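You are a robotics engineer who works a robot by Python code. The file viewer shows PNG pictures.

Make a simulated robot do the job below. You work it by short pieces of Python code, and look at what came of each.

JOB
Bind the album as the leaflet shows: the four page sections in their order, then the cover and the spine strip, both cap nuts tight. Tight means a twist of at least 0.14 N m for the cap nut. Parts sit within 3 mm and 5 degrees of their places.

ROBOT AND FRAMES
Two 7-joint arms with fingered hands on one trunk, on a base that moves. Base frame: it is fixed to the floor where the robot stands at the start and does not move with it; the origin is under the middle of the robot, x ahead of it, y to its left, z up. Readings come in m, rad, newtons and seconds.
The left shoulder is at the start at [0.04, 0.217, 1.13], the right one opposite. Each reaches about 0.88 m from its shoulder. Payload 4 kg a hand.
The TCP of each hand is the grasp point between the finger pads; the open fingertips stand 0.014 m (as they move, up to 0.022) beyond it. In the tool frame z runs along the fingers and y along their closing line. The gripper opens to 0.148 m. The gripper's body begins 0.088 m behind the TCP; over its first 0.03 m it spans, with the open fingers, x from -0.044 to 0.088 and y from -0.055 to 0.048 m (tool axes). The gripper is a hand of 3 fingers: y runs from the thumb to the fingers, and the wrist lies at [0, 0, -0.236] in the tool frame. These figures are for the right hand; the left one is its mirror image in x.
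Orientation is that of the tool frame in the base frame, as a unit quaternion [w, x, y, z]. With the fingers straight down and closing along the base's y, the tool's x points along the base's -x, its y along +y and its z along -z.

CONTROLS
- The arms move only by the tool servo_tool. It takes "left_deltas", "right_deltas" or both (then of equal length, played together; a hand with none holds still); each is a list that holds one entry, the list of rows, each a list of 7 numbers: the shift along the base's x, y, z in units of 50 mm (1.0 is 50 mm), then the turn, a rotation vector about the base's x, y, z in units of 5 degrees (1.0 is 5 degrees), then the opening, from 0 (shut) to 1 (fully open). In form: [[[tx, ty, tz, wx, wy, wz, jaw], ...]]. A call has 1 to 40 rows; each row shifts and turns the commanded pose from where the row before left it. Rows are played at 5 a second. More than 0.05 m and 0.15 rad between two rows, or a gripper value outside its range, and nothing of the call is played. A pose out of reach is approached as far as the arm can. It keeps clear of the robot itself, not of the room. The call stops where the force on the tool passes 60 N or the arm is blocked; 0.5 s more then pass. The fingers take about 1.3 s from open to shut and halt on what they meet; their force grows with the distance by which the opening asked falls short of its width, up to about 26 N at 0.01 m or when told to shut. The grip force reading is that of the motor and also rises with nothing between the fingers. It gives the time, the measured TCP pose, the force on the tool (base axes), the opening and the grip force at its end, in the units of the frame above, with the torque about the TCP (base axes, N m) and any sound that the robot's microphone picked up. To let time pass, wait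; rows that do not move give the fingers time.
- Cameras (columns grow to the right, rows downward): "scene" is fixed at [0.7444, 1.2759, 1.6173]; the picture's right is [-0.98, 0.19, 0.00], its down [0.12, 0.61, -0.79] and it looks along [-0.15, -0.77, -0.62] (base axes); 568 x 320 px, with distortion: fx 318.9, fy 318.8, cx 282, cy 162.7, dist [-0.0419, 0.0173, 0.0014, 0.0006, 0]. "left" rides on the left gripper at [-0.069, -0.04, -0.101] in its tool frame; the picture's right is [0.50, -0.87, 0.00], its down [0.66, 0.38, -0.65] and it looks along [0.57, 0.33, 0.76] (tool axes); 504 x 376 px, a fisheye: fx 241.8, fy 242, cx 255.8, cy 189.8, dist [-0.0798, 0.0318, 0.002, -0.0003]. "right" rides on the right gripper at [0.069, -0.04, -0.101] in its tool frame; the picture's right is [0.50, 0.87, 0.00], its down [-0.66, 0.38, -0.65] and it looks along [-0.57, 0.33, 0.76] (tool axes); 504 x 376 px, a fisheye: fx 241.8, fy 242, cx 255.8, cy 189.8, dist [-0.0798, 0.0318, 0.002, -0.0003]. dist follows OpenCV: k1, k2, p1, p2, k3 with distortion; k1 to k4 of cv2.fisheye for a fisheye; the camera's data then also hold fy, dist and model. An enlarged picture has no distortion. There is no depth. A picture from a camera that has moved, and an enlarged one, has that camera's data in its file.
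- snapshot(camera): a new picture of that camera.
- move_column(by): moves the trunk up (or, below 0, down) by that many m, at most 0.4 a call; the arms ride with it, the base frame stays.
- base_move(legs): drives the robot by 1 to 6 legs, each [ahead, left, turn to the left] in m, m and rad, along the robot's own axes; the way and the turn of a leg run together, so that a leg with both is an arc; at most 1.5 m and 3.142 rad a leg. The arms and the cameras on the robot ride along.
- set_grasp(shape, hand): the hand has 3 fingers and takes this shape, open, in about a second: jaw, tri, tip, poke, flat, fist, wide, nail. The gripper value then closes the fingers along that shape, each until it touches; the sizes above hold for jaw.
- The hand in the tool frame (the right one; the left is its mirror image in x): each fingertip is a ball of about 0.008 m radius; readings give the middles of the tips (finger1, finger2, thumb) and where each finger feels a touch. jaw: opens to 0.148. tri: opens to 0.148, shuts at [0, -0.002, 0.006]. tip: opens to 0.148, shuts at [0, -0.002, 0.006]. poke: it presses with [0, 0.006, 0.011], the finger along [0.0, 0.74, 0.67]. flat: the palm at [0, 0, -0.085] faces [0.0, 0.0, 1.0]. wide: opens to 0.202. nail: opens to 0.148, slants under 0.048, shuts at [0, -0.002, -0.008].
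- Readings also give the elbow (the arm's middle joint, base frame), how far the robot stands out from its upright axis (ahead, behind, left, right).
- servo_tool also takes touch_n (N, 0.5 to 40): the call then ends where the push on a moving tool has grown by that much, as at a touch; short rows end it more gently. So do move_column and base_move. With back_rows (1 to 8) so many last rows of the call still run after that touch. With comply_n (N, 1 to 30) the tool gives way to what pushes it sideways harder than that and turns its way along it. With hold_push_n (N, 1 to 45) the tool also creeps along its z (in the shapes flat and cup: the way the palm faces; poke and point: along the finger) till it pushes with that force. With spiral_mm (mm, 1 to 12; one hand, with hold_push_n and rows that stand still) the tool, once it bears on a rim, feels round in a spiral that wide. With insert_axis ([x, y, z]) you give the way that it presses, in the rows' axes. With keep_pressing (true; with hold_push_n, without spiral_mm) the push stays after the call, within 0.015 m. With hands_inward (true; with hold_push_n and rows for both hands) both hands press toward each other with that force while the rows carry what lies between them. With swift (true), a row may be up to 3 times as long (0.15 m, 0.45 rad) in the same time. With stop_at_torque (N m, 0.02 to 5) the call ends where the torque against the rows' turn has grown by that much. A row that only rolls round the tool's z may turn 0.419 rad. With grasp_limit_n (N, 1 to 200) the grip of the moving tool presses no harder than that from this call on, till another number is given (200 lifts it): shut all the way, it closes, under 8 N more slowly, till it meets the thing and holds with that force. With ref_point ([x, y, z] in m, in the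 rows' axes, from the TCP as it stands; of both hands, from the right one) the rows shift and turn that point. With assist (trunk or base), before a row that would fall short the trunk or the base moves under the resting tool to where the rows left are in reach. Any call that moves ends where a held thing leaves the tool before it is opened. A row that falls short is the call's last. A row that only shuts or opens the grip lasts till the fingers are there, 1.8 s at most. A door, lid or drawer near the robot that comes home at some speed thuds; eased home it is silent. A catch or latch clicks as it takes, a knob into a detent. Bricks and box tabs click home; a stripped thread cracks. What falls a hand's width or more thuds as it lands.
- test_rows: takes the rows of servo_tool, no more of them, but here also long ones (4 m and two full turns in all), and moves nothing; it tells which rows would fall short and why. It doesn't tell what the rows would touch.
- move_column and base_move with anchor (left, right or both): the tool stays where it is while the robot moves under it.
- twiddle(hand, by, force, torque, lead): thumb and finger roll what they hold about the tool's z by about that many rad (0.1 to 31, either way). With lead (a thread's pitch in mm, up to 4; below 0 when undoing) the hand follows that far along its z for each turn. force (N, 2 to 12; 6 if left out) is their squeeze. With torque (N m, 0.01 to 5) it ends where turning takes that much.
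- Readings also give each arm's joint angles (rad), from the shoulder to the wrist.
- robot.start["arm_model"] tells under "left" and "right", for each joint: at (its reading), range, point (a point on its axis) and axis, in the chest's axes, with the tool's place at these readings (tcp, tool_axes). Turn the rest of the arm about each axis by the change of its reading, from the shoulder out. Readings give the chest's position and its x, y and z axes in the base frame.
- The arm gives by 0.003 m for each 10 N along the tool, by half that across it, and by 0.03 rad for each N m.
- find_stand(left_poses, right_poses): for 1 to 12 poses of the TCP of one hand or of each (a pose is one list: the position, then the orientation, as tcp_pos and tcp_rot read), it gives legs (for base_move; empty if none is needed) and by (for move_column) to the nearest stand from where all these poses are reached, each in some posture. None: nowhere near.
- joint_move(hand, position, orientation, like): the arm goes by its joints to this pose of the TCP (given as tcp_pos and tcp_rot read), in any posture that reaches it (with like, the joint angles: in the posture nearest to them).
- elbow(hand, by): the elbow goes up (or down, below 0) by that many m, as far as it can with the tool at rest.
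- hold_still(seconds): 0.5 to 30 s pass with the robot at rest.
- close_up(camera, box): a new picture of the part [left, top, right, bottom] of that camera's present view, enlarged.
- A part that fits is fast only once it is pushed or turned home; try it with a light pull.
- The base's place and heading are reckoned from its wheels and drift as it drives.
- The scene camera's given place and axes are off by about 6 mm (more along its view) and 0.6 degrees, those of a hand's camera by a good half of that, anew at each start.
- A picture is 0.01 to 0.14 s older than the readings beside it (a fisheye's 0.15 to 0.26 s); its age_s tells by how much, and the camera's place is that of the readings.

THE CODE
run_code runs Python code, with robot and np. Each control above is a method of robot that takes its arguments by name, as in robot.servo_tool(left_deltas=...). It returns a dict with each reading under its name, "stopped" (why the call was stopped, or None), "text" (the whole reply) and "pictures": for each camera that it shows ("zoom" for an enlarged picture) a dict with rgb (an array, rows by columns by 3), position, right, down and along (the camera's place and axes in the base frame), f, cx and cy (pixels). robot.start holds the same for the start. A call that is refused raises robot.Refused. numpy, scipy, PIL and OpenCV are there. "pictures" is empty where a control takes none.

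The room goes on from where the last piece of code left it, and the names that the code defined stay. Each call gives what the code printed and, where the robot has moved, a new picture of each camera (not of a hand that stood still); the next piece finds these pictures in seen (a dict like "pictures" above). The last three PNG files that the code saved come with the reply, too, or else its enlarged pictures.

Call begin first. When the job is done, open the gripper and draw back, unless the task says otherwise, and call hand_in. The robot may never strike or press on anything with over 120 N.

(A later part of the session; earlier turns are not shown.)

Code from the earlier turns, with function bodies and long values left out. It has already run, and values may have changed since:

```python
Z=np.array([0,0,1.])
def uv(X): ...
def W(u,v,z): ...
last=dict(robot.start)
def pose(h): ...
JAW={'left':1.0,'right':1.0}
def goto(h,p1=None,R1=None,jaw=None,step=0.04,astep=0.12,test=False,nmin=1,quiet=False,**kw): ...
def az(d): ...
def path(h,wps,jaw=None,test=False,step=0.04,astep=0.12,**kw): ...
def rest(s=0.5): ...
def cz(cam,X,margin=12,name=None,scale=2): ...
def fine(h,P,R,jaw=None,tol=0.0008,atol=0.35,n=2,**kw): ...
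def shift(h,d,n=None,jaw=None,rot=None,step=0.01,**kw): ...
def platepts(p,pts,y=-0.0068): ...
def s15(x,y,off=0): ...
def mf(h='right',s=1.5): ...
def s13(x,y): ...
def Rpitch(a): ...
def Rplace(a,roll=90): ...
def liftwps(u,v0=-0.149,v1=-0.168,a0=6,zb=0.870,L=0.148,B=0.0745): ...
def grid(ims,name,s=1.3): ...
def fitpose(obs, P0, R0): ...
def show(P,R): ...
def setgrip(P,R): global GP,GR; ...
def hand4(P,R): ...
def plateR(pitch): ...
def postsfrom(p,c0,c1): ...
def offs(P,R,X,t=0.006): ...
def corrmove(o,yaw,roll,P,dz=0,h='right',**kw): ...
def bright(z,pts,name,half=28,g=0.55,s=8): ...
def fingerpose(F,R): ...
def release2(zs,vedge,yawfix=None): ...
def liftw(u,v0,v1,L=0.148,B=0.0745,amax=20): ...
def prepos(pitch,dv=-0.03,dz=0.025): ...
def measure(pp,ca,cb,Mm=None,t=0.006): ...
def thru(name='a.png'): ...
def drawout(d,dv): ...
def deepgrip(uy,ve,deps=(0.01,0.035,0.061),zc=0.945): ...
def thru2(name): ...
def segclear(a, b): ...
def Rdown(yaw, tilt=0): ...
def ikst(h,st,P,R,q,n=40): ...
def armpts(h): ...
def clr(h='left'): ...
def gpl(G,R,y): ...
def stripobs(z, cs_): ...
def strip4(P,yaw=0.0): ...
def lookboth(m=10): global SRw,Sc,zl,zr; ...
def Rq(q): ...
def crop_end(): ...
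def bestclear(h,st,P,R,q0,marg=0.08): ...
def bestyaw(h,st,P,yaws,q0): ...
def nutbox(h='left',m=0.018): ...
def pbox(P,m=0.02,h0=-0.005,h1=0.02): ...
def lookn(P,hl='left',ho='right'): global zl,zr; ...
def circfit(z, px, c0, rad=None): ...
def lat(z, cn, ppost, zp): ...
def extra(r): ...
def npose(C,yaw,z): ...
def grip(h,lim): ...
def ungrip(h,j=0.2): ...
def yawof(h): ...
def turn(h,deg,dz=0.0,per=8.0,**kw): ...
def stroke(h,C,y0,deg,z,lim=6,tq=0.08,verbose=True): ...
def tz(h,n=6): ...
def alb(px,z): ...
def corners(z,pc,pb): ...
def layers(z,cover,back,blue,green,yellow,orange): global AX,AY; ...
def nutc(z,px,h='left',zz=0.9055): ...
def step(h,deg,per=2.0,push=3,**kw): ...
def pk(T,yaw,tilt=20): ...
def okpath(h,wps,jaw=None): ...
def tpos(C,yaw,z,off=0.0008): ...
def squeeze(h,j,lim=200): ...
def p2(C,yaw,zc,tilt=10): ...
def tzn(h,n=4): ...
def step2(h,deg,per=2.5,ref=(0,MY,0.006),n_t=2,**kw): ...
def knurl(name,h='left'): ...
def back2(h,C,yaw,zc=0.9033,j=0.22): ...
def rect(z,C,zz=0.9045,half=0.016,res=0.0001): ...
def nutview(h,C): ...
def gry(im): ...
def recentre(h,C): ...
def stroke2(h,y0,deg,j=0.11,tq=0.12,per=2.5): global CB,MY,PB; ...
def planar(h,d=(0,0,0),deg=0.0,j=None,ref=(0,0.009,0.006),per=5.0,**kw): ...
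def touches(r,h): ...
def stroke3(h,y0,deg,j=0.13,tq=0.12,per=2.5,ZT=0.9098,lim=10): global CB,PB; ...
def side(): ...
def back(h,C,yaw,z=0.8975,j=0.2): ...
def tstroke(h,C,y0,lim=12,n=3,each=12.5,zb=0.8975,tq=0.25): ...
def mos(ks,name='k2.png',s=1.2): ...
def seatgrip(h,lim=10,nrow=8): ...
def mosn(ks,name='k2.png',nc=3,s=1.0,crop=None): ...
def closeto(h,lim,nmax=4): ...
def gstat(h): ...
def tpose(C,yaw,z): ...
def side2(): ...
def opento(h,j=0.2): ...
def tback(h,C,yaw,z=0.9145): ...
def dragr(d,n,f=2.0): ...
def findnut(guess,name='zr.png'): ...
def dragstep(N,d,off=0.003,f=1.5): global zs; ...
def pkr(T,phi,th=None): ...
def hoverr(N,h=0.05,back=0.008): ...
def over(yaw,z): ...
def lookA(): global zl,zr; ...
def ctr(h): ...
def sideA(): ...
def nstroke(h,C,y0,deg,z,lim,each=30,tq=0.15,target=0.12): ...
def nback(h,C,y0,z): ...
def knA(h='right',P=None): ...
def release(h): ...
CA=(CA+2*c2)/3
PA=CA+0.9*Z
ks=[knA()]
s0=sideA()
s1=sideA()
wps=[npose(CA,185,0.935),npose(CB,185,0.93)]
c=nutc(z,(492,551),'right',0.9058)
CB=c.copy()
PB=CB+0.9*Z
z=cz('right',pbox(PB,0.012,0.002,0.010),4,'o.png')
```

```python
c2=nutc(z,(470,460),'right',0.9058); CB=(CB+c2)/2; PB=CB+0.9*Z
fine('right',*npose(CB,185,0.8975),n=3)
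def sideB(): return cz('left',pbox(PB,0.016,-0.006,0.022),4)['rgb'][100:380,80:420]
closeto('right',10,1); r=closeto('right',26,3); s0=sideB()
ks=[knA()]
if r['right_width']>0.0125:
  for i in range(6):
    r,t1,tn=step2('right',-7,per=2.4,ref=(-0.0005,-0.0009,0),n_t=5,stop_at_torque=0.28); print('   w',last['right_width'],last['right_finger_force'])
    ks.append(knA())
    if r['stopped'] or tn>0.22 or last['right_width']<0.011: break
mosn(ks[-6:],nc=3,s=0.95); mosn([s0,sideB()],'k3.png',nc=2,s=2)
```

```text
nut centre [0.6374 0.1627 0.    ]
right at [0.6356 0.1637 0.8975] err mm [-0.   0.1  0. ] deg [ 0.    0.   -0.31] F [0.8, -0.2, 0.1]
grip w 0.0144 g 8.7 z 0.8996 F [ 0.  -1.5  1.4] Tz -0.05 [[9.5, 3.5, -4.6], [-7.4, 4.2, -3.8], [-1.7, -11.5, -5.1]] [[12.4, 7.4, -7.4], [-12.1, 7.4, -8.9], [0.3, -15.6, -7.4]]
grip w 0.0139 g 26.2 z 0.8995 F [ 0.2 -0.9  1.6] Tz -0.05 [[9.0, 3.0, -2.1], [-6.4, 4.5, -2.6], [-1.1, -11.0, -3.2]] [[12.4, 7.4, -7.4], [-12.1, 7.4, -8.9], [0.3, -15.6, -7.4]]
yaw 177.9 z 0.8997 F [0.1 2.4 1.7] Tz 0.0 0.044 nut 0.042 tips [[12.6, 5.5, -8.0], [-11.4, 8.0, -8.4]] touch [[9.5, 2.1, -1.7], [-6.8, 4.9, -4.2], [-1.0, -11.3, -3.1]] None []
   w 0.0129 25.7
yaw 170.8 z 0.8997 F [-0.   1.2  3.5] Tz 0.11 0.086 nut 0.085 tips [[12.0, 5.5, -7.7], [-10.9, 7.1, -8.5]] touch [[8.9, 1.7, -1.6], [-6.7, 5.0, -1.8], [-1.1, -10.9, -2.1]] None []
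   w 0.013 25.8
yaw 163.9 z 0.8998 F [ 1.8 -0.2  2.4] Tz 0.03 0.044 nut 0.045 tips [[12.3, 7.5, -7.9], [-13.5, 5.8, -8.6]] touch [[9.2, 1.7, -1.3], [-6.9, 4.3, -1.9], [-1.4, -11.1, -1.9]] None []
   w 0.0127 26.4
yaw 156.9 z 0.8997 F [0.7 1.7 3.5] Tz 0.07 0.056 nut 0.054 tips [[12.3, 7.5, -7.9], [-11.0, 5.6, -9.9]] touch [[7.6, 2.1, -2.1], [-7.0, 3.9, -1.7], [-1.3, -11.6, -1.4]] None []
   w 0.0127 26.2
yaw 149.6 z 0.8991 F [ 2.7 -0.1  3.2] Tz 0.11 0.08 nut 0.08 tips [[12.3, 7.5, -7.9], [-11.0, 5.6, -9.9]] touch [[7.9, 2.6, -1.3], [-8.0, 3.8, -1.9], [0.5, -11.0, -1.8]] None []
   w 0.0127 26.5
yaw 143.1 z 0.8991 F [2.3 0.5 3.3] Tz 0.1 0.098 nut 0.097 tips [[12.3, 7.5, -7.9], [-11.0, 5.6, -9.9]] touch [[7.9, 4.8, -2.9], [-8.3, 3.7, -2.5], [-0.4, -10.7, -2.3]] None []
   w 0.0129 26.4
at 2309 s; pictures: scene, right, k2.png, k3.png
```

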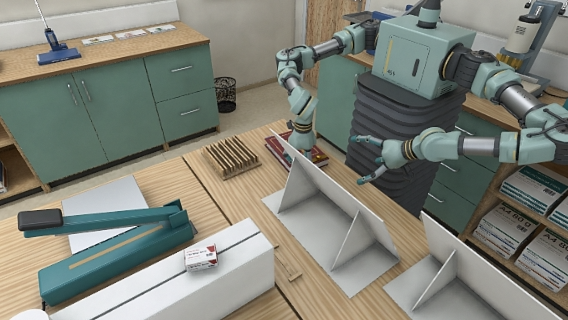

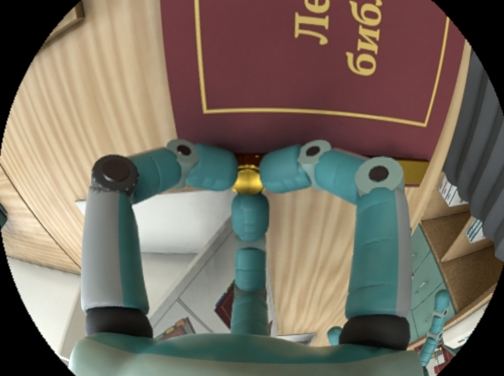

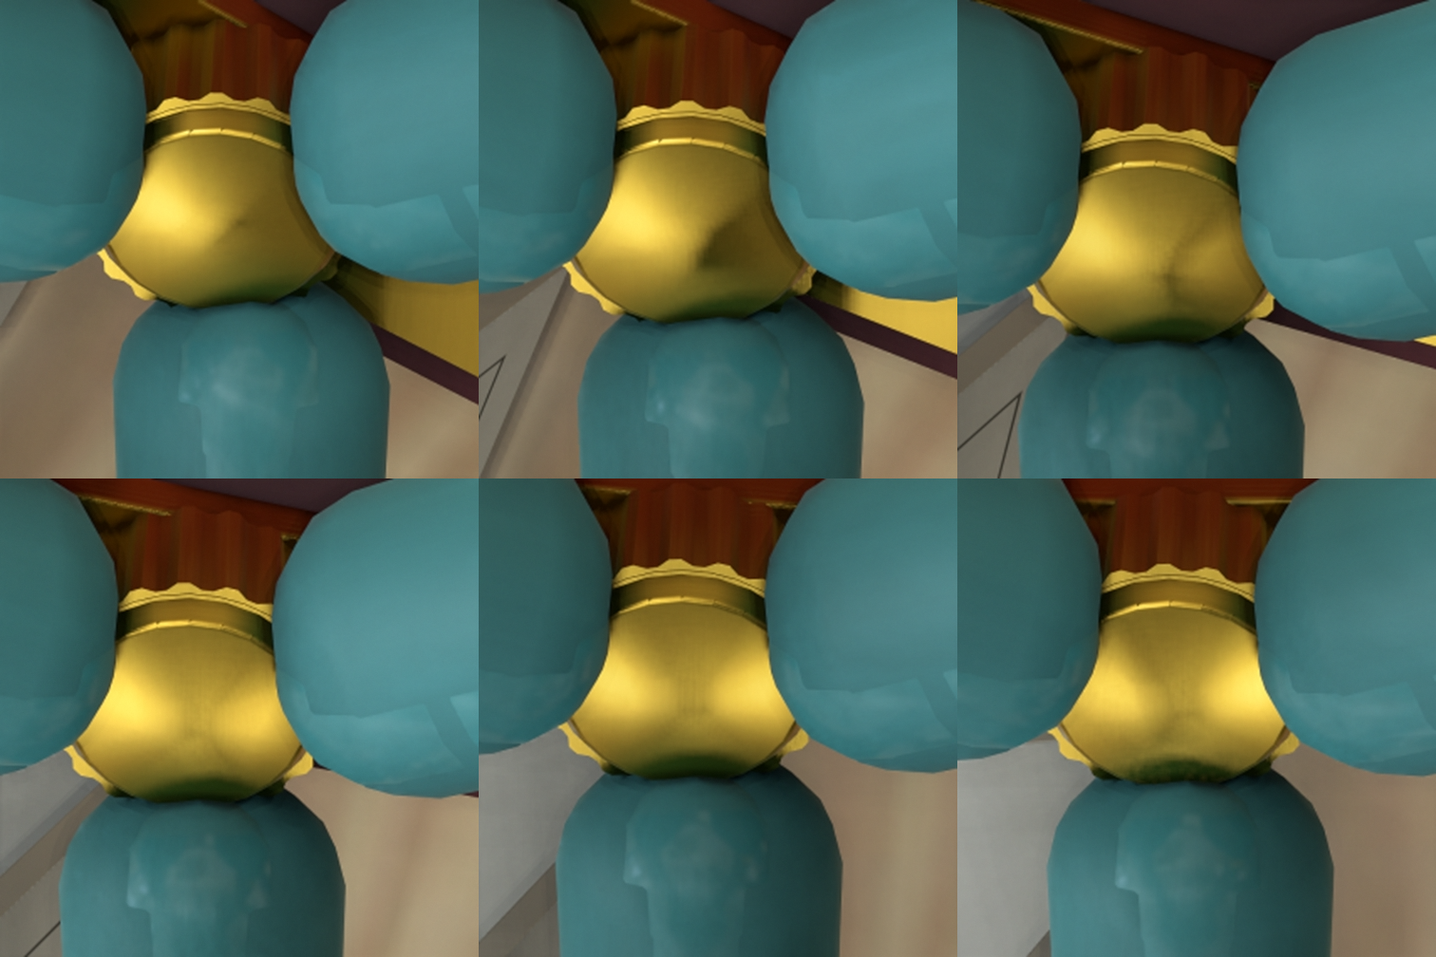

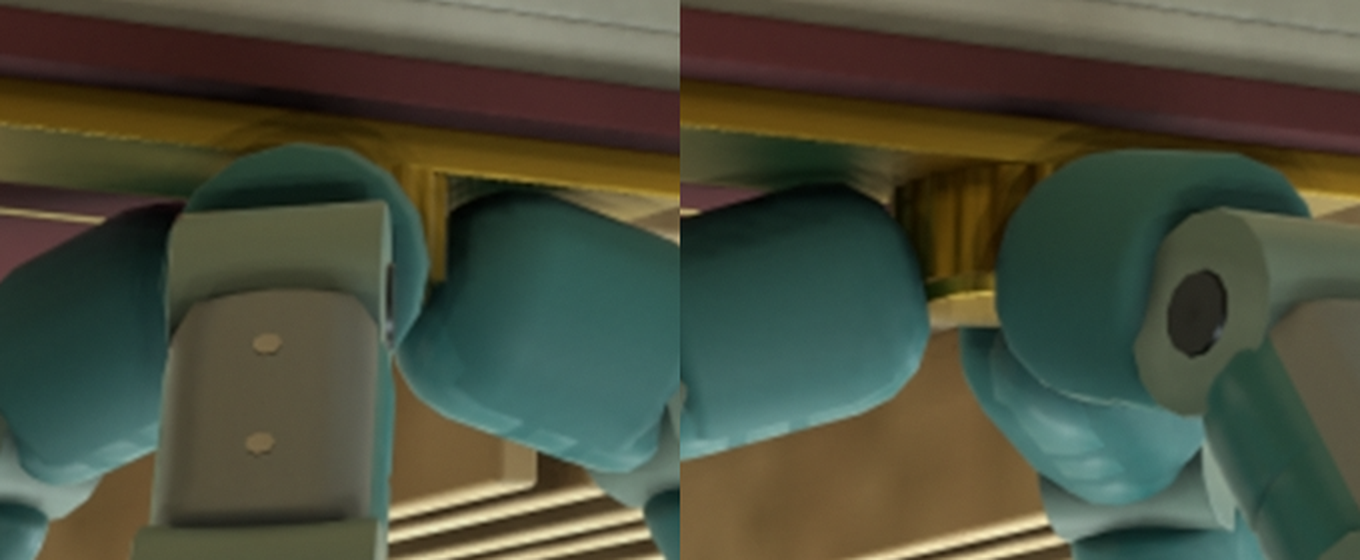

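```python
def hstroke(C,y0,n,each=7,z=0.8972,target=0.22,h='right'):
    if JAW[h]<0.19: opento(h,0.21); opento(h,0.21)
    if not nback(h,C,y0,z): return None,[]
    closeto(h,10,1); r=closeto(h,26,3); ks=[knA()]; tn=None
    if r[h+'_width']<0.0122 or abs(uv(r[h+'_mean force'])[:2]).max()>3.2: print('poor grip'); return None,ks
    for i in range(n):
        r,t1,tn=step2(h,-each,per=2.4,ref=(-0.0005,-0.0009,0),n_t=5,stop_at_torque=0.28); print('   w',last[h+'_width'],last[h+'_finger_force'])
        ks.append(knA())
        if r['stopped'] or tn>target or last[h+'_width']<0.011: break
    return tn,ks
tn,ks=hstroke(CB,187,5,9)
mosn(ks[-6:],nc=3,s=0.95)
```

```text
right at [0.6359 0.1639 0.8965] err mm [ 0.3  0.5 -0.7] deg [ 0.02  0.16 -0.05] F [0.1, -0.8, 1.2]
grip w 0.0163 g 7.4 z 0.8965 F [-0.5 -0.4 -0.1] Tz 0.0 [[9.2, 3.6, -6.9], [-8.1, 5.2, -7.5], [1.0, -10.4, -7.4]] [[13.2, 8.4, -9.2], [-12.3, 7.2, -9.7], [-0.1, -15.8, -9.5]]
grip w 0.0152 g 26.3 z 0.8965 F [-2.2 -0.9 -0.1] Tz -0.08 [[8.9, 3.6, -4.2], [-7.5, 5.5, -4.1], [-0.3, -9.2, -4.6]] [[12.7, 7.0, -8.7], [-12.3, 7.2, -9.7], [0.1, -15.5, -9.2]]
yaw 178.5 z 0.8975 F [-0.5 -1.6  0.2] Tz -0.05 0.014 nut 0.015 tips [[13.7, 6.5, -9.1], [-12.0, 6.5, -9.2]] touch [[10.0, 2.8, -4.0], [-6.8, 6.1, -3.9], [-1.2, -9.2, -4.1]] None []
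   w 0.0148 17.9
yaw 169.6 z 0.8977 F [-0.8 -1.1  1.3] Tz 0.1 0.116 nut 0.117 tips [[13.4, 5.8, -9.1], [-12.0, 6.5, -9.2]] touch [[9.1, 3.7, -3.2], [-8.2, 3.7, -2.7], [-0.3, -10.3, -3.5]] None []
   w 0.0143 26.2
yaw 160.3 z 0.8968 F [ 0.6 -2.9  0.9] Tz 0.16 0.13 nut 0.133 tips [[12.9, 6.8, -8.8], [-12.0, 6.5, -9.2]] touch [[8.8, 4.2, -2.9], [-7.9, 4.6, -2.7], [0.3, -9.8, -3.1]] None []
   w 0.0142 26.1
yaw 151.4 z 0.8969 F [ 0.2 -2.7  1.2] Tz 0.14 0.146 nut 0.149 tips [[12.9, 6.8, -8.8], [-12.0, 6.5, -9.2]] touch [[8.8, 3.3, -2.9], [-8.1, 4.0, -2.9], [-0.5, -10.2, -2.4]] None []
   w 0.0139 26.2
yaw 142.2 z 0.897 F [-0.4  1.5  1.3] Tz 0.17 0.134 nut 0.133 tips [[12.0, 6.7, -8.7], [-12.7, 7.2, -9.1]] touch [[7.5, 4.0, -2.9], [-7.9, 4.2, -2.8], [0.1, -9.4, -2.8]] None []
   w 0.0138 26.0
at 2345 s; pictures: scene, k2.png
```

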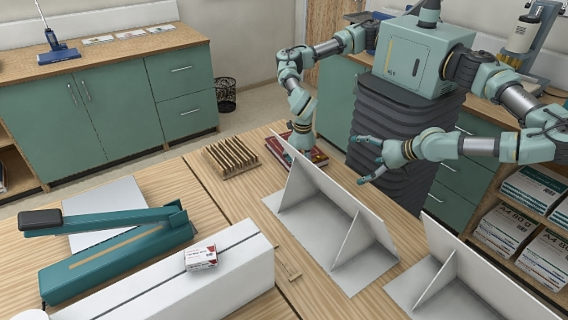

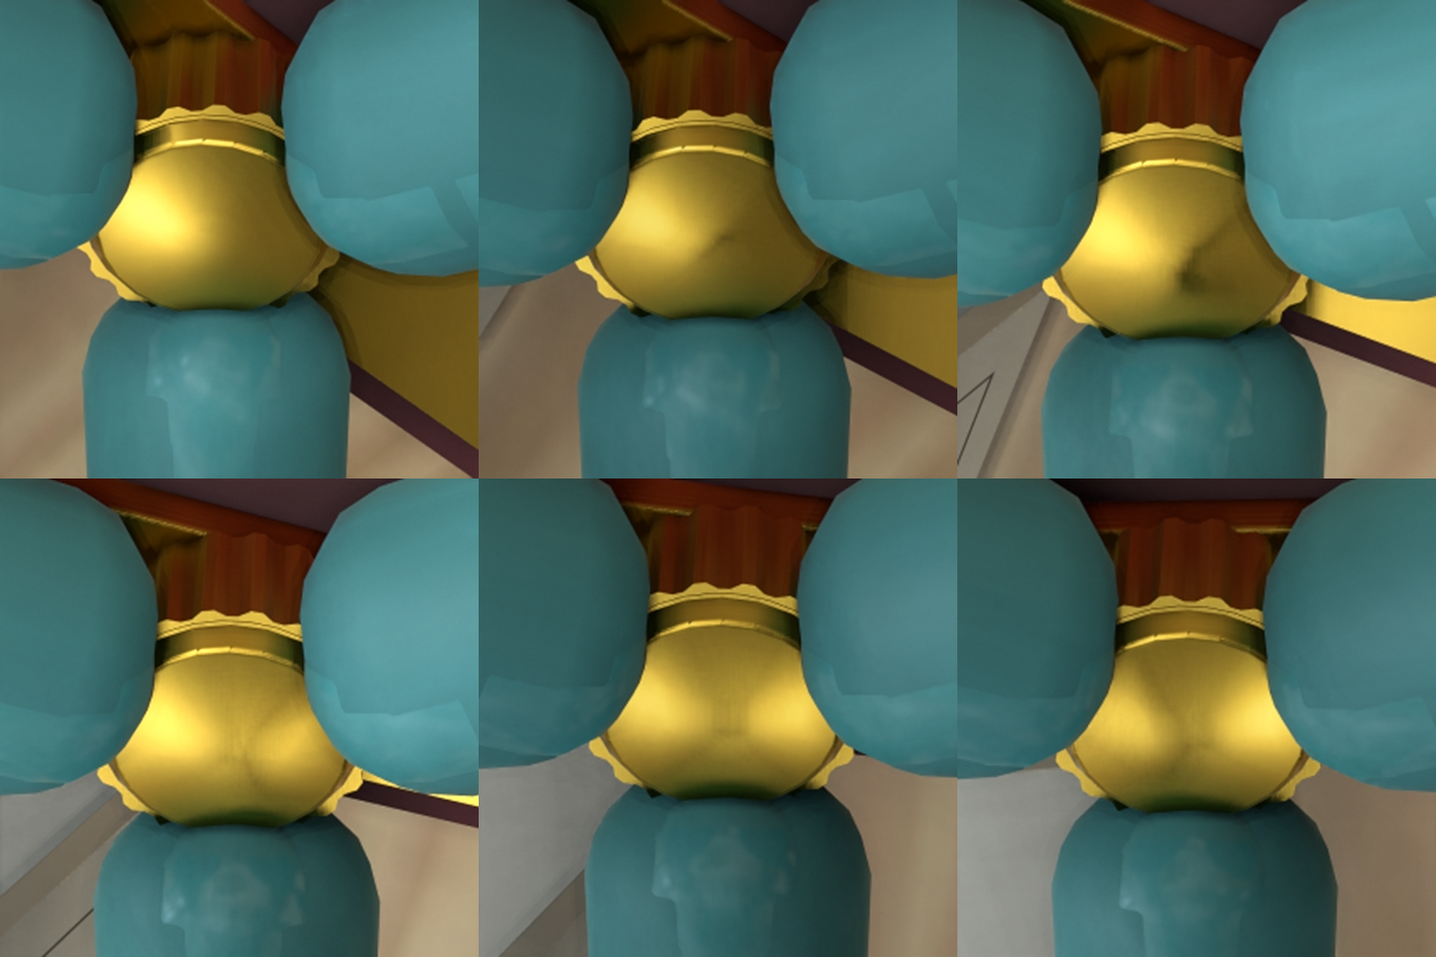

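```python
for s in range(2):
    tn,ks=hstroke(CB,187,5,9)
    if tn is None or tn>0.2: break
mosn(ks[-6:],nc=3,s=0.95)
```

```text
right at [0.6352 0.1626 0.8969] err mm [-0.4 -0.9 -0.3] deg [ 0.07 -0.09 -0.05] F [-0.2, -0.1, 0.1]
grip w 0.0166 g 10.1 z 0.8968 F [ 0.  -0.8  0.7] Tz 0.01 [[7.5, 3.0, -4.1], [-9.3, 3.0, -2.8], [-0.6, -11.5, -5.1]] [[11.2, 7.3, -9.1], [-11.5, 8.3, -9.7], [-0.1, -17.1, -8.7]]
grip w 0.0155 g 26.3 z 0.8967 F [ 1.6 -0.2  0.9] Tz -0.04 [[8.0, 3.4, -2.0], [-8.9, 4.1, -2.2], [-1.5, -11.4, -3.0]] [[11.0, 8.4, -8.4], [-11.5, 8.3, -9.7], [-0.8, -15.8, -9.7]]
yaw 178.1 z 0.8969 F [1.8 1.7 1.3] Tz 0.02 0.05 nut 0.049 tips [[12.5, 7.8, -9.1], [-10.9, 8.9, -8.7]] touch [[9.4, 1.8, -3.8], [-8.0, 5.2, -2.5], [-0.7, -10.5, -2.9]] None []
   w 0.0149 26.3
yaw 169.4 z 0.8984 F [-0.7  2.6  1.1] Tz 0.15 0.126 nut 0.123 tips [[10.2, 9.0, -9.5], [-10.9, 9.0, -8.7]] touch [[7.1, 4.0, -2.4], [-8.3, 5.4, -2.1], [-0.2, -11.5, -2.6]] None []
   w 0.0146 25.9
yaw 160.3 z 0.8989 F [-0.5  2.7  3.6] Tz 0.18 0.146 nut 0.143 tips [[9.9, 9.7, -9.0], [-10.7, 8.1, -9.1]] touch [[7.2, 4.1, -2.4], [-7.8, 3.0, -2.4], [0.6, -12.2, -2.4]] None []
   w 0.0145 25.7
yaw 151.6 z 0.8986 F [1.7 4.5 3.5] Tz 0.22 0.18 nut 0.175 tips [[11.4, 8.5, -8.8], [-10.8, 6.8, -9.4]] touch [[8.4, 2.5, -2.8], [-8.4, 2.1, -2.3], [2.3, -13.0, -1.6]] None []
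   w 0.0142 25.8
yaw 142.6 z 0.8985 F [0.1 3.  3.4] Tz 0.19 0.184 nut 0.181 tips [[11.4, 8.5, -8.8], [-10.8, 6.8, -9.4]] touch [[7.6, 3.4, -1.9], [-8.1, 0.4, -2.3], [1.7, -12.9, -2.5]] None []
   w 0.0135 25.7
right at [0.634  0.1643 0.8978] err mm [-1.6  0.9  0.6] deg [-0.23  0.11  0.11] F [-0.8, 0.0, -0.1]
grip w 0.0163 g 6.7 z 0.8975 F [-0.5 -1.2 -0.2] Tz 0.02 [[8.8, 3.9, -8.1], [-7.0, 4.4, -7.7], [-0.9, -11.6, -8.6]] [[11.4, 7.6, -7.9], [-12.1, 6.7, -7.8], [0.1, -17.7, -9.5]]
grip w 0.0156 g 18.5 z 0.8974 F [ 0.2 -1.1 -0. ] Tz 0.01 [[8.7, 3.6, -4.4], [-7.6, 3.9, -6.0], [-1.5, -12.0, -5.9]] [[11.4, 7.6, -7.9], [-10.7, 6.7, -9.0], [0.4, -16.7, -9.8]]
yaw 178.3 z 0.8957 F [-1.2 -0.9  0.4] Tz 0.18 0.174 nut 0.174 tips [[11.4, 7.6, -7.9], [-10.0, 8.6, -7.9]] touch [[7.9, 5.3, -3.4], [-6.9, 4.1, -4.5], [2.1, -10.9, -4.8]] None []
   w 0.0147 26.5
yaw 168.9 z 0.8957 F [ 0.9 -2.5  1.1] Tz 0.18 0.182 nut 0.185 tips [[11.4, 9.3, -6.8], [-10.0, 8.6, -7.9]] touch [[8.8, 5.2, -2.6], [-7.0, 3.5, -4.1], [1.8, -11.1, -5.0]] None []
   w 0.0145 25.6
yaw 160.3 z 0.8957 F [0.4 2.4 0.8] Tz 0.26 0.262 nut 0.26 tips [[11.9, 8.4, -8.5], [-10.0, 8.6, -7.9]] touch [[8.6, 3.3, -2.9], [-5.9, 2.1, -3.1], [2.2, -12.0, -3.8]] None []
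   w 0.0146 25.8
at 2414 s; pictures: scene, right, k2.png
```

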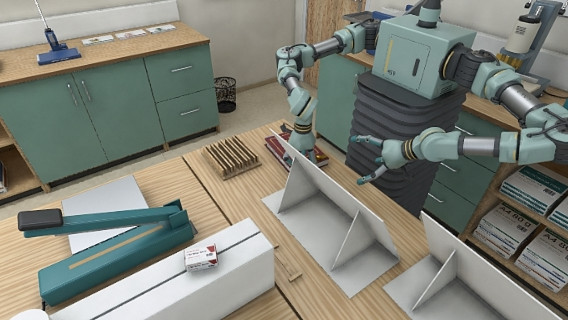

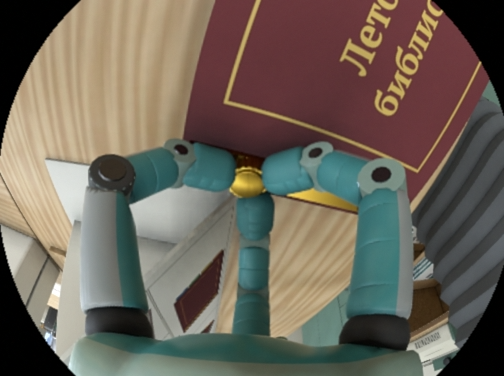

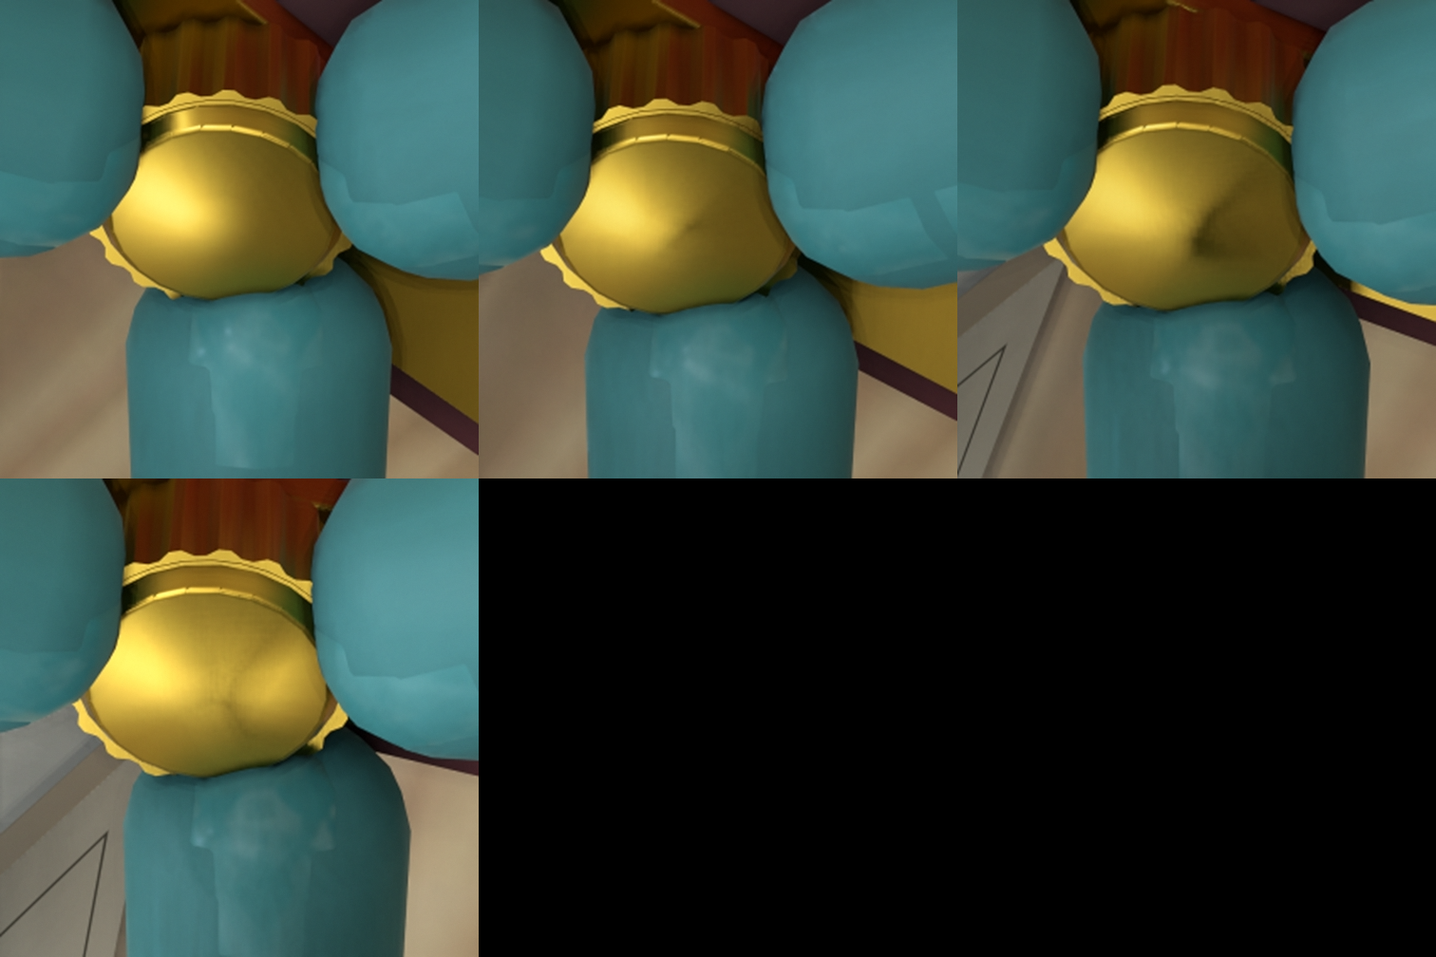

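```python
print('held',tz('right',8)); s0=sideB()
opento('right',0.21); opento('right',0.21)
def lift(C,z=0.93):
    for i in range(3):
        r=goto('right',*npose(C,yawof('right'),z),step=0.01,quiet=True)
        if not r['stopped']: break
        print(r['stopped'])
    assert pose('right')[0][2]>z-0.005
lift(CB); s1=sideB(); mosn([s0,s1],'k3.png',nc=2,s=2)
wps=[npose(CA,200,0.93),npose(CA,200,0.91)]
r=path('right',wps,step=0.015); rest()
z=cz('right',pbox(PA,0.016,0.002,0.010),4,'o.png')
```

```text
held (0.276, 0.021)
right t 2425.5 stop: None uvz [0.5573 0.1707 0.9127] F [1.5, -0.1, 0.7] T [0.01, 0.01, 0.0] w 0.0314 g 0.0
   q [1.492, 0.339, -1.73, 1.826, -2.203, 1.684, 0.656] elbow [ 0.5046 -0.1067  1.1975]
   off by [ 0.0016 -0.0004  0.0027] 0.4 deg
at 2426 s; pictures: scene, right, k3.png, o.png
```

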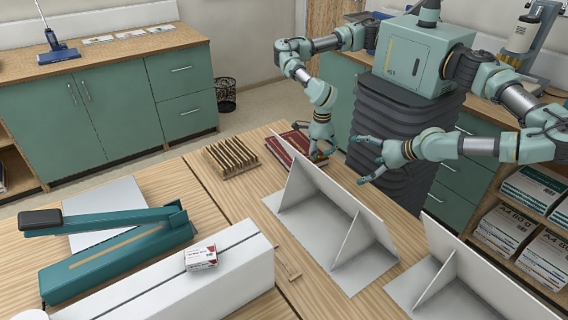

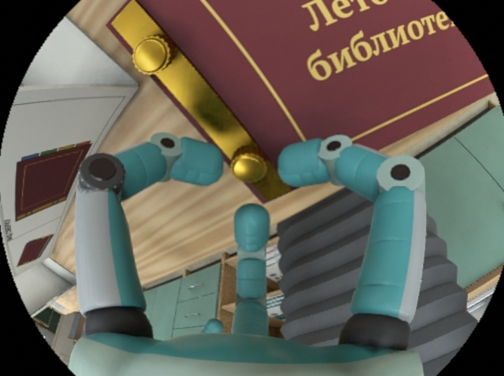

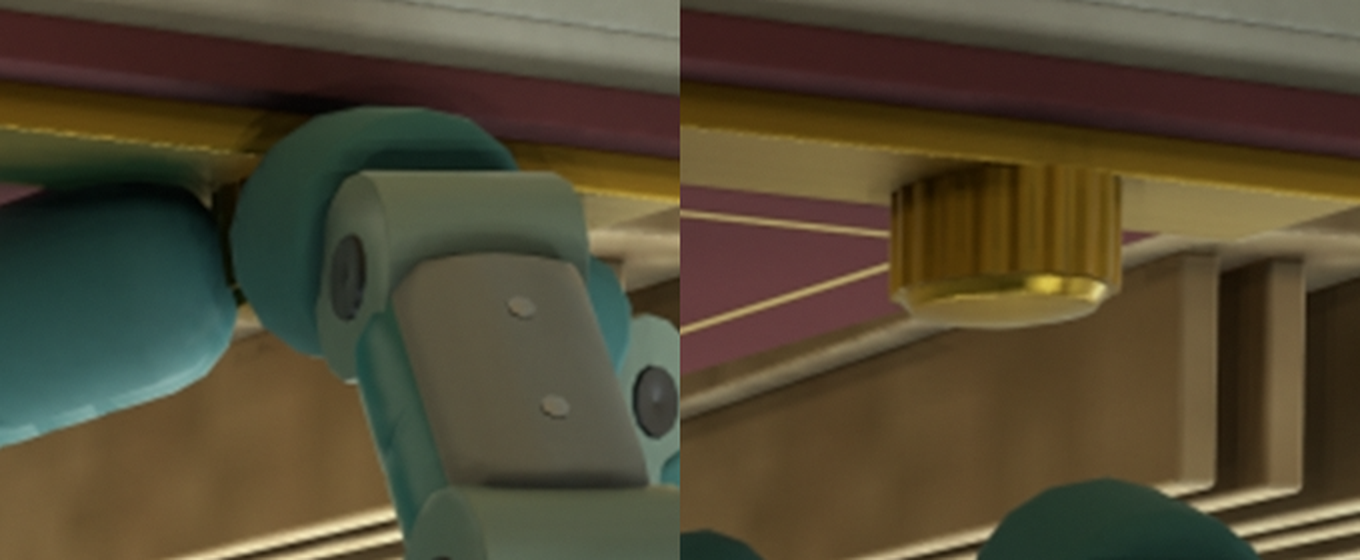

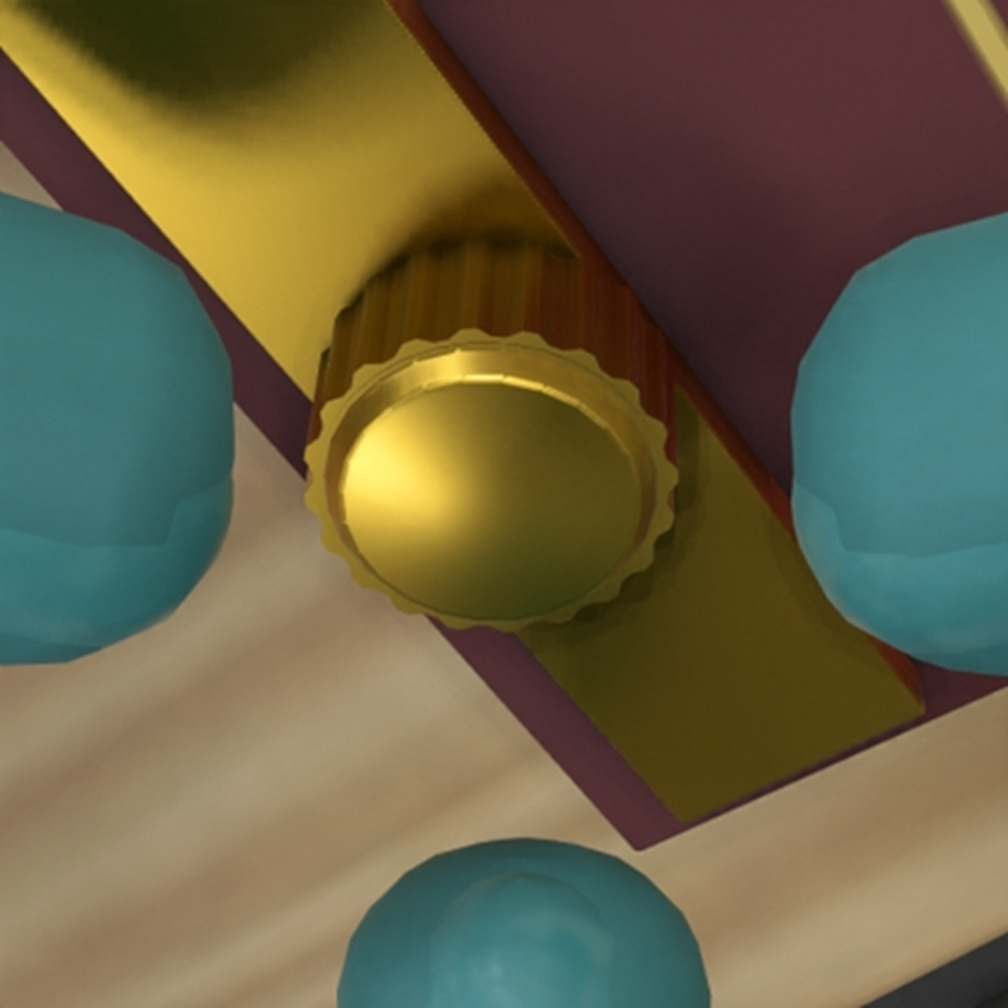

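```python
c=nutc(z,(493,499),'right',0.9058); CA=(c+CA)/2; PA=CA+0.9*Z
goto('right',*npose(CA,200,0.9005),step=0.005,quiet=True)
tn,ks=hstroke(CA,200,6,6,z=0.8972,target=0.2)
mosn(ks[-6:],nc=3,s=0.95)
```

```text
nut centre [0.558  0.1702 0.    ]
right at [0.556  0.1704 0.8968] err mm [-0.2 -0.1 -0.4] deg [ 0.16 -0.   -0.07] F [0.6, -0.4, 0.2]
grip w 0.0153 g 10.2 z 0.8961 F [-0.6  0.4  0.1] Tz 0.02 [[8.2, 4.2, -9.0], [-8.6, 3.9, -6.9], [1.1, -11.4, -7.7]] [[13.0, 6.5, -8.4], [-12.0, 7.3, -7.5], [-0.5, -16.9, -8.5]]
grip w 0.0151 g 26.3 z 0.896 F [-0.4  0.3  0.1] Tz 0.07 [[7.8, 4.3, -5.4], [-9.2, 3.1, -4.4], [1.4, -11.4, -5.7]] [[12.1, 7.2, -8.7], [-12.0, 7.3, -7.5], [0.3, -15.2, -9.0]]
yaw -165.9 z 0.8961 F [0.5 0.6 0.1] Tz 0.1 0.104 nut 0.104 tips [[13.6, 6.2, -8.7], [-12.0, 7.3, -7.5]] touch [[8.0, 3.4, -5.3], [-8.4, 3.2, -4.4], [0.5, -12.3, -5.7]] None []
   w 0.0141 26.2
yaw -171.9 z 0.8957 F [1.2 0.6 0.2] Tz 0.12 0.13 nut 0.13 tips [[12.1, 6.0, -8.7], [-13.4, 3.7, -8.9]] touch [[8.5, 1.0, -5.5], [-7.8, 2.4, -3.3], [-1.1, -12.5, -4.9]] None []
   w 0.0139 26.5
yaw -178.1 z 0.8957 F [0.9 2.3 2.7] Tz 0.05 -0.006 nut -0.008 tips [[12.1, 6.0, -8.7], [-14.3, 4.9, -9.1]] touch [[9.0, 2.3, -3.8], [-8.0, 3.7, -4.1], [-0.6, -11.5, -5.2]] None []
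   w 0.0139 26.2
yaw 176.2 z 0.8959 F [2.6 3.5 0.4] Tz 0.14 0.134 nut 0.132 tips [[13.5, 6.1, -8.4], [-12.8, 6.6, -7.7]] touch [[8.5, 3.7, -3.6], [-9.6, 2.9, -4.0], [0.8, -11.1, -4.5]] None []
   w 0.0139 25.9
yaw 170.3 z 0.8973 F [3.1 2.2 2.5] Tz 0.18 0.176 nut 0.175 tips [[14.9, 6.1, -8.4], [-11.7, 6.4, -8.1]] touch [[7.8, 4.8, -2.4], [-8.3, 2.8, -3.1], [0.2, -10.5, -4.5]] None []
   w 0.014 25.9
yaw 164.6 z 0.8973 F [2.1 1.2 3.6] Tz 0.23 0.212 nut 0.211 tips [[12.9, 6.1, -7.2], [-11.7, 6.4, -8.1]] touch [[8.3, 5.0, -2.6], [-8.9, 3.0, -2.8], [0.8, -10.1, -4.0]] None []
   w 0.0139 26.4
at 2461 s; pictures: scene, right, k2.png
```

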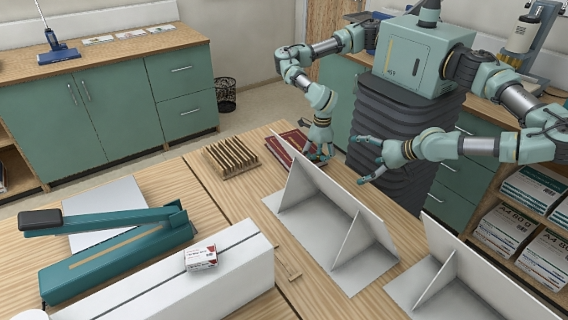

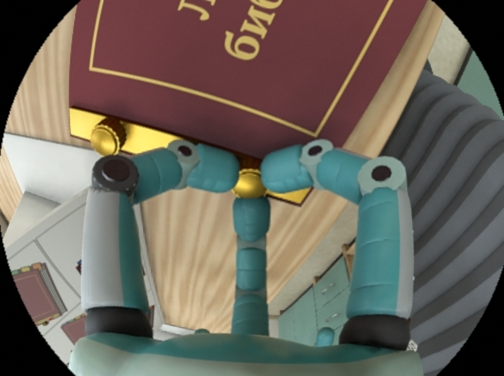

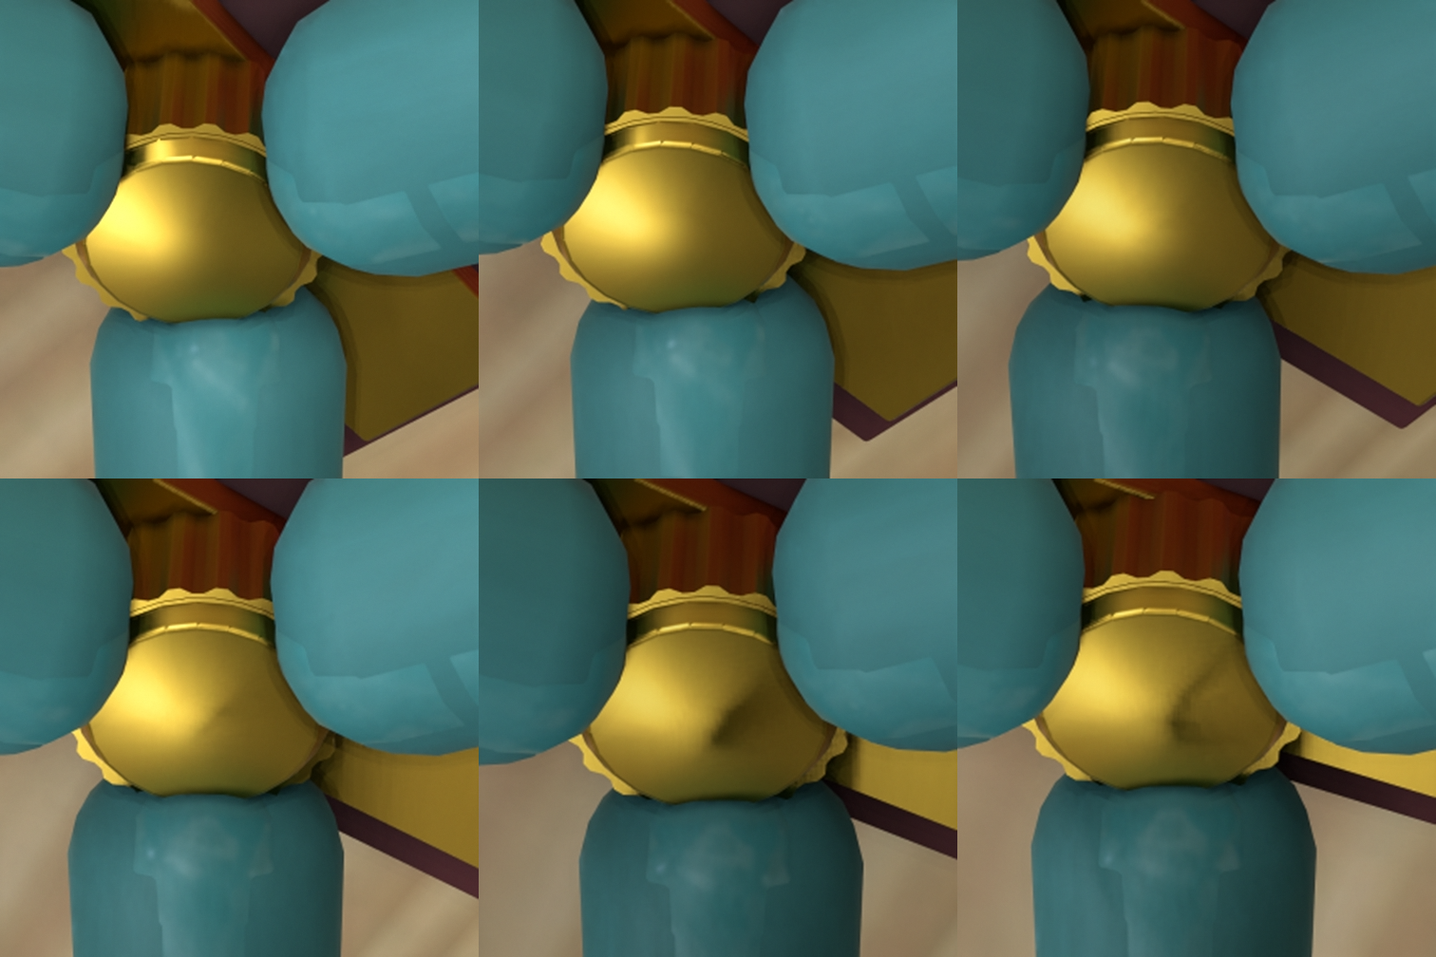

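```python
r,t1,tn=step2('right',-5,per=2.5,ref=(-0.0005,-0.0009,0),n_t=8,stop_at_torque=0.15)
s0=sideA()
opento('right',0.21); opento('right',0.23); lift(CA,0.95)
s1=sideA(); mosn([s0,s1],'k3.png',nc=2,s=2.5)
zl=cz('left',[W(0.51,0.18,0.86),W(0.67,0.17,0.86),W(0.51,0.18,0.91),W(0.67,0.17,0.91)],4,'zl.png')
```

```text
yaw 159.5 z 0.8973 F [2.  0.5 3.2] Tz 0.2 0.227 nut 0.227 tips [[12.4, 6.4, -8.8], [-11.7, 6.4, -8.1]] touch [[8.2, 4.9, -4.6], [-8.4, 2.9, -3.1], [1.4, -10.0, -4.1]] None []
at 2472 s; pictures: scene, right, k3.png, zl.png
```

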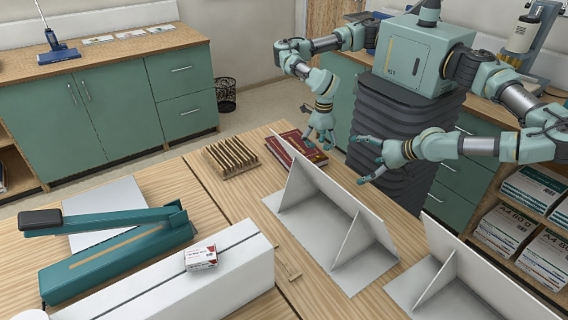

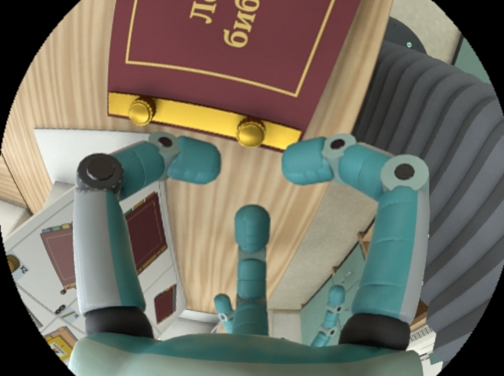

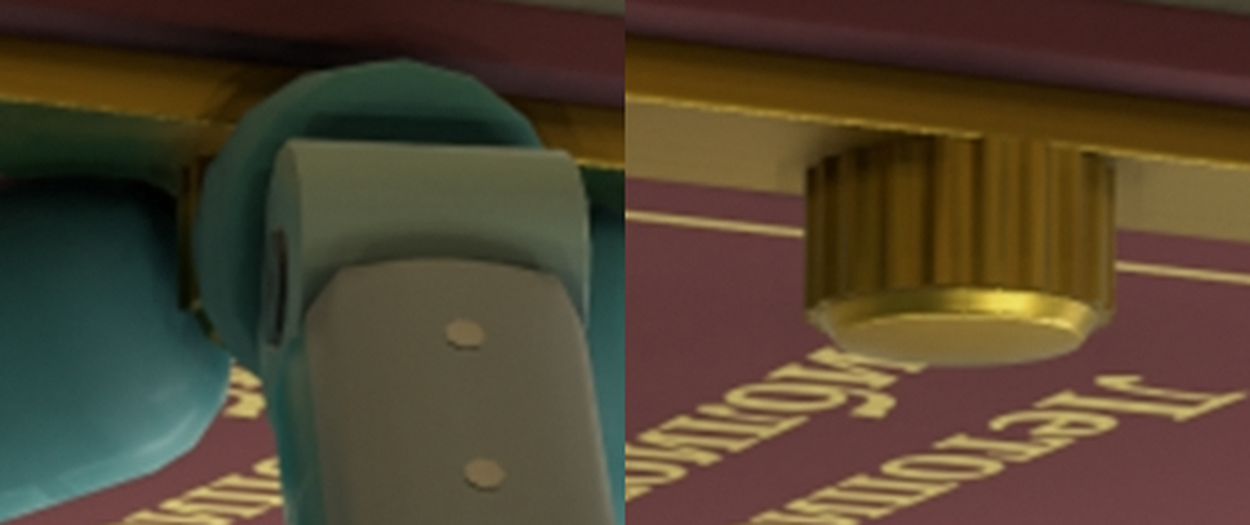

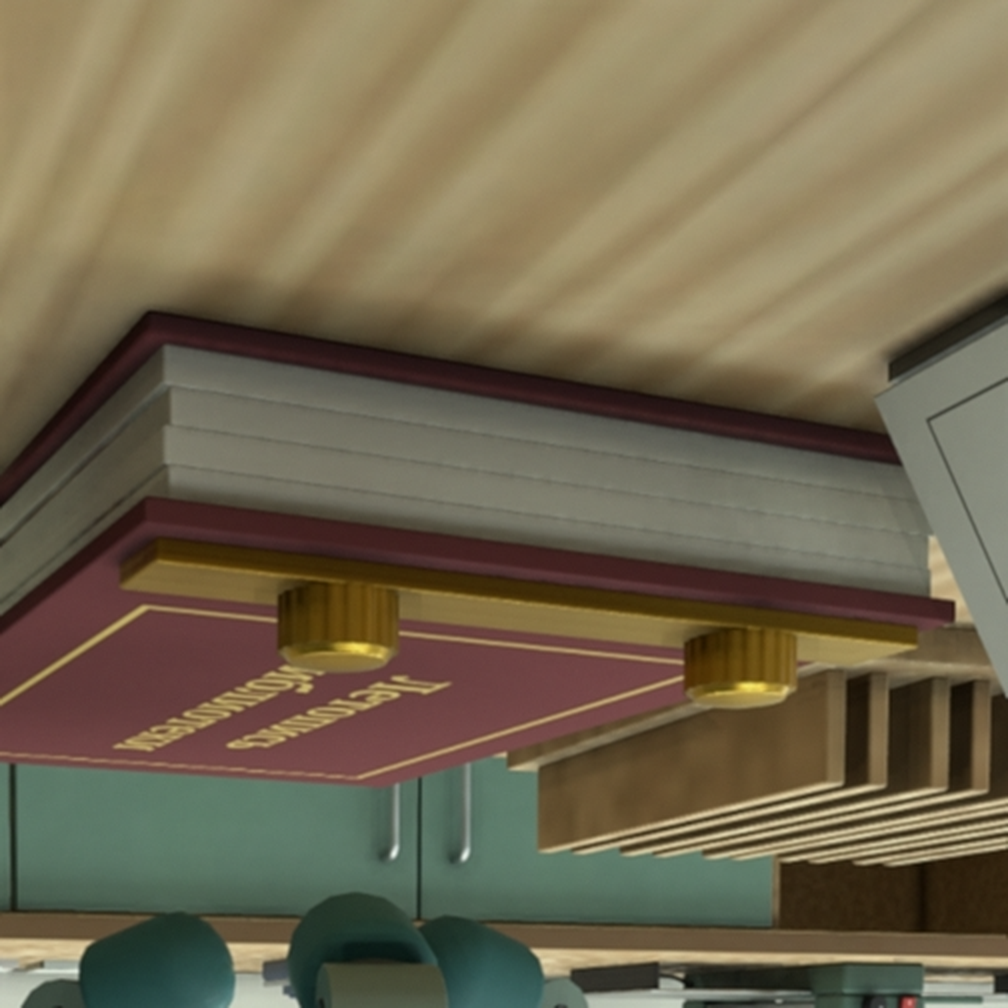

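```python
wps=[(W(0.57,0.10,1.0),Rdown(155)),(W(0.585,-0.08,1.0),Rdown(147)),(W(0.585,-0.08,0.98),Rdown(147))]
if okpath('right',wps,0.95):
    r=path('right',wps[:1],jaw=0.23); r=path('right',wps[1:],jaw=0.95); rest()
    zr=cz('right',[W(0.50,-0.05,0.86),W(0.68,-0.06,0.86),W(0.50,-0.01,0.895),W(0.68,-0.02,0.895)],4,'zr.png')
```

```text
right t 2473.1 stop: None uvz [0.569  0.0999 1.0021] F [-0.7, -0.5, -0.2] T [0.01, -0.05, 0.02] w 0.0332 g 0.1
   q [1.567, 0.529, -1.543, 1.909, -2.203, 1.943, 1.196] elbow [ 0.4835 -0.1718  1.231 ]
right t 2475.5 stop: None uvz [ 0.588  -0.0788  0.9772] F [0.4, 0.0, 0.0] T [0.0, 0.04, 0.02] w 0.1397 g 0.1
   q [1.55, 0.93, -1.595, 1.873, -2.19, 1.868, 0.935] elbow [ 0.3986 -0.2901  1.2274]
   off by [ 0.003   0.0012 -0.0028] 0.6 deg
at 2476 s; pictures: scene, right, zr.png
```

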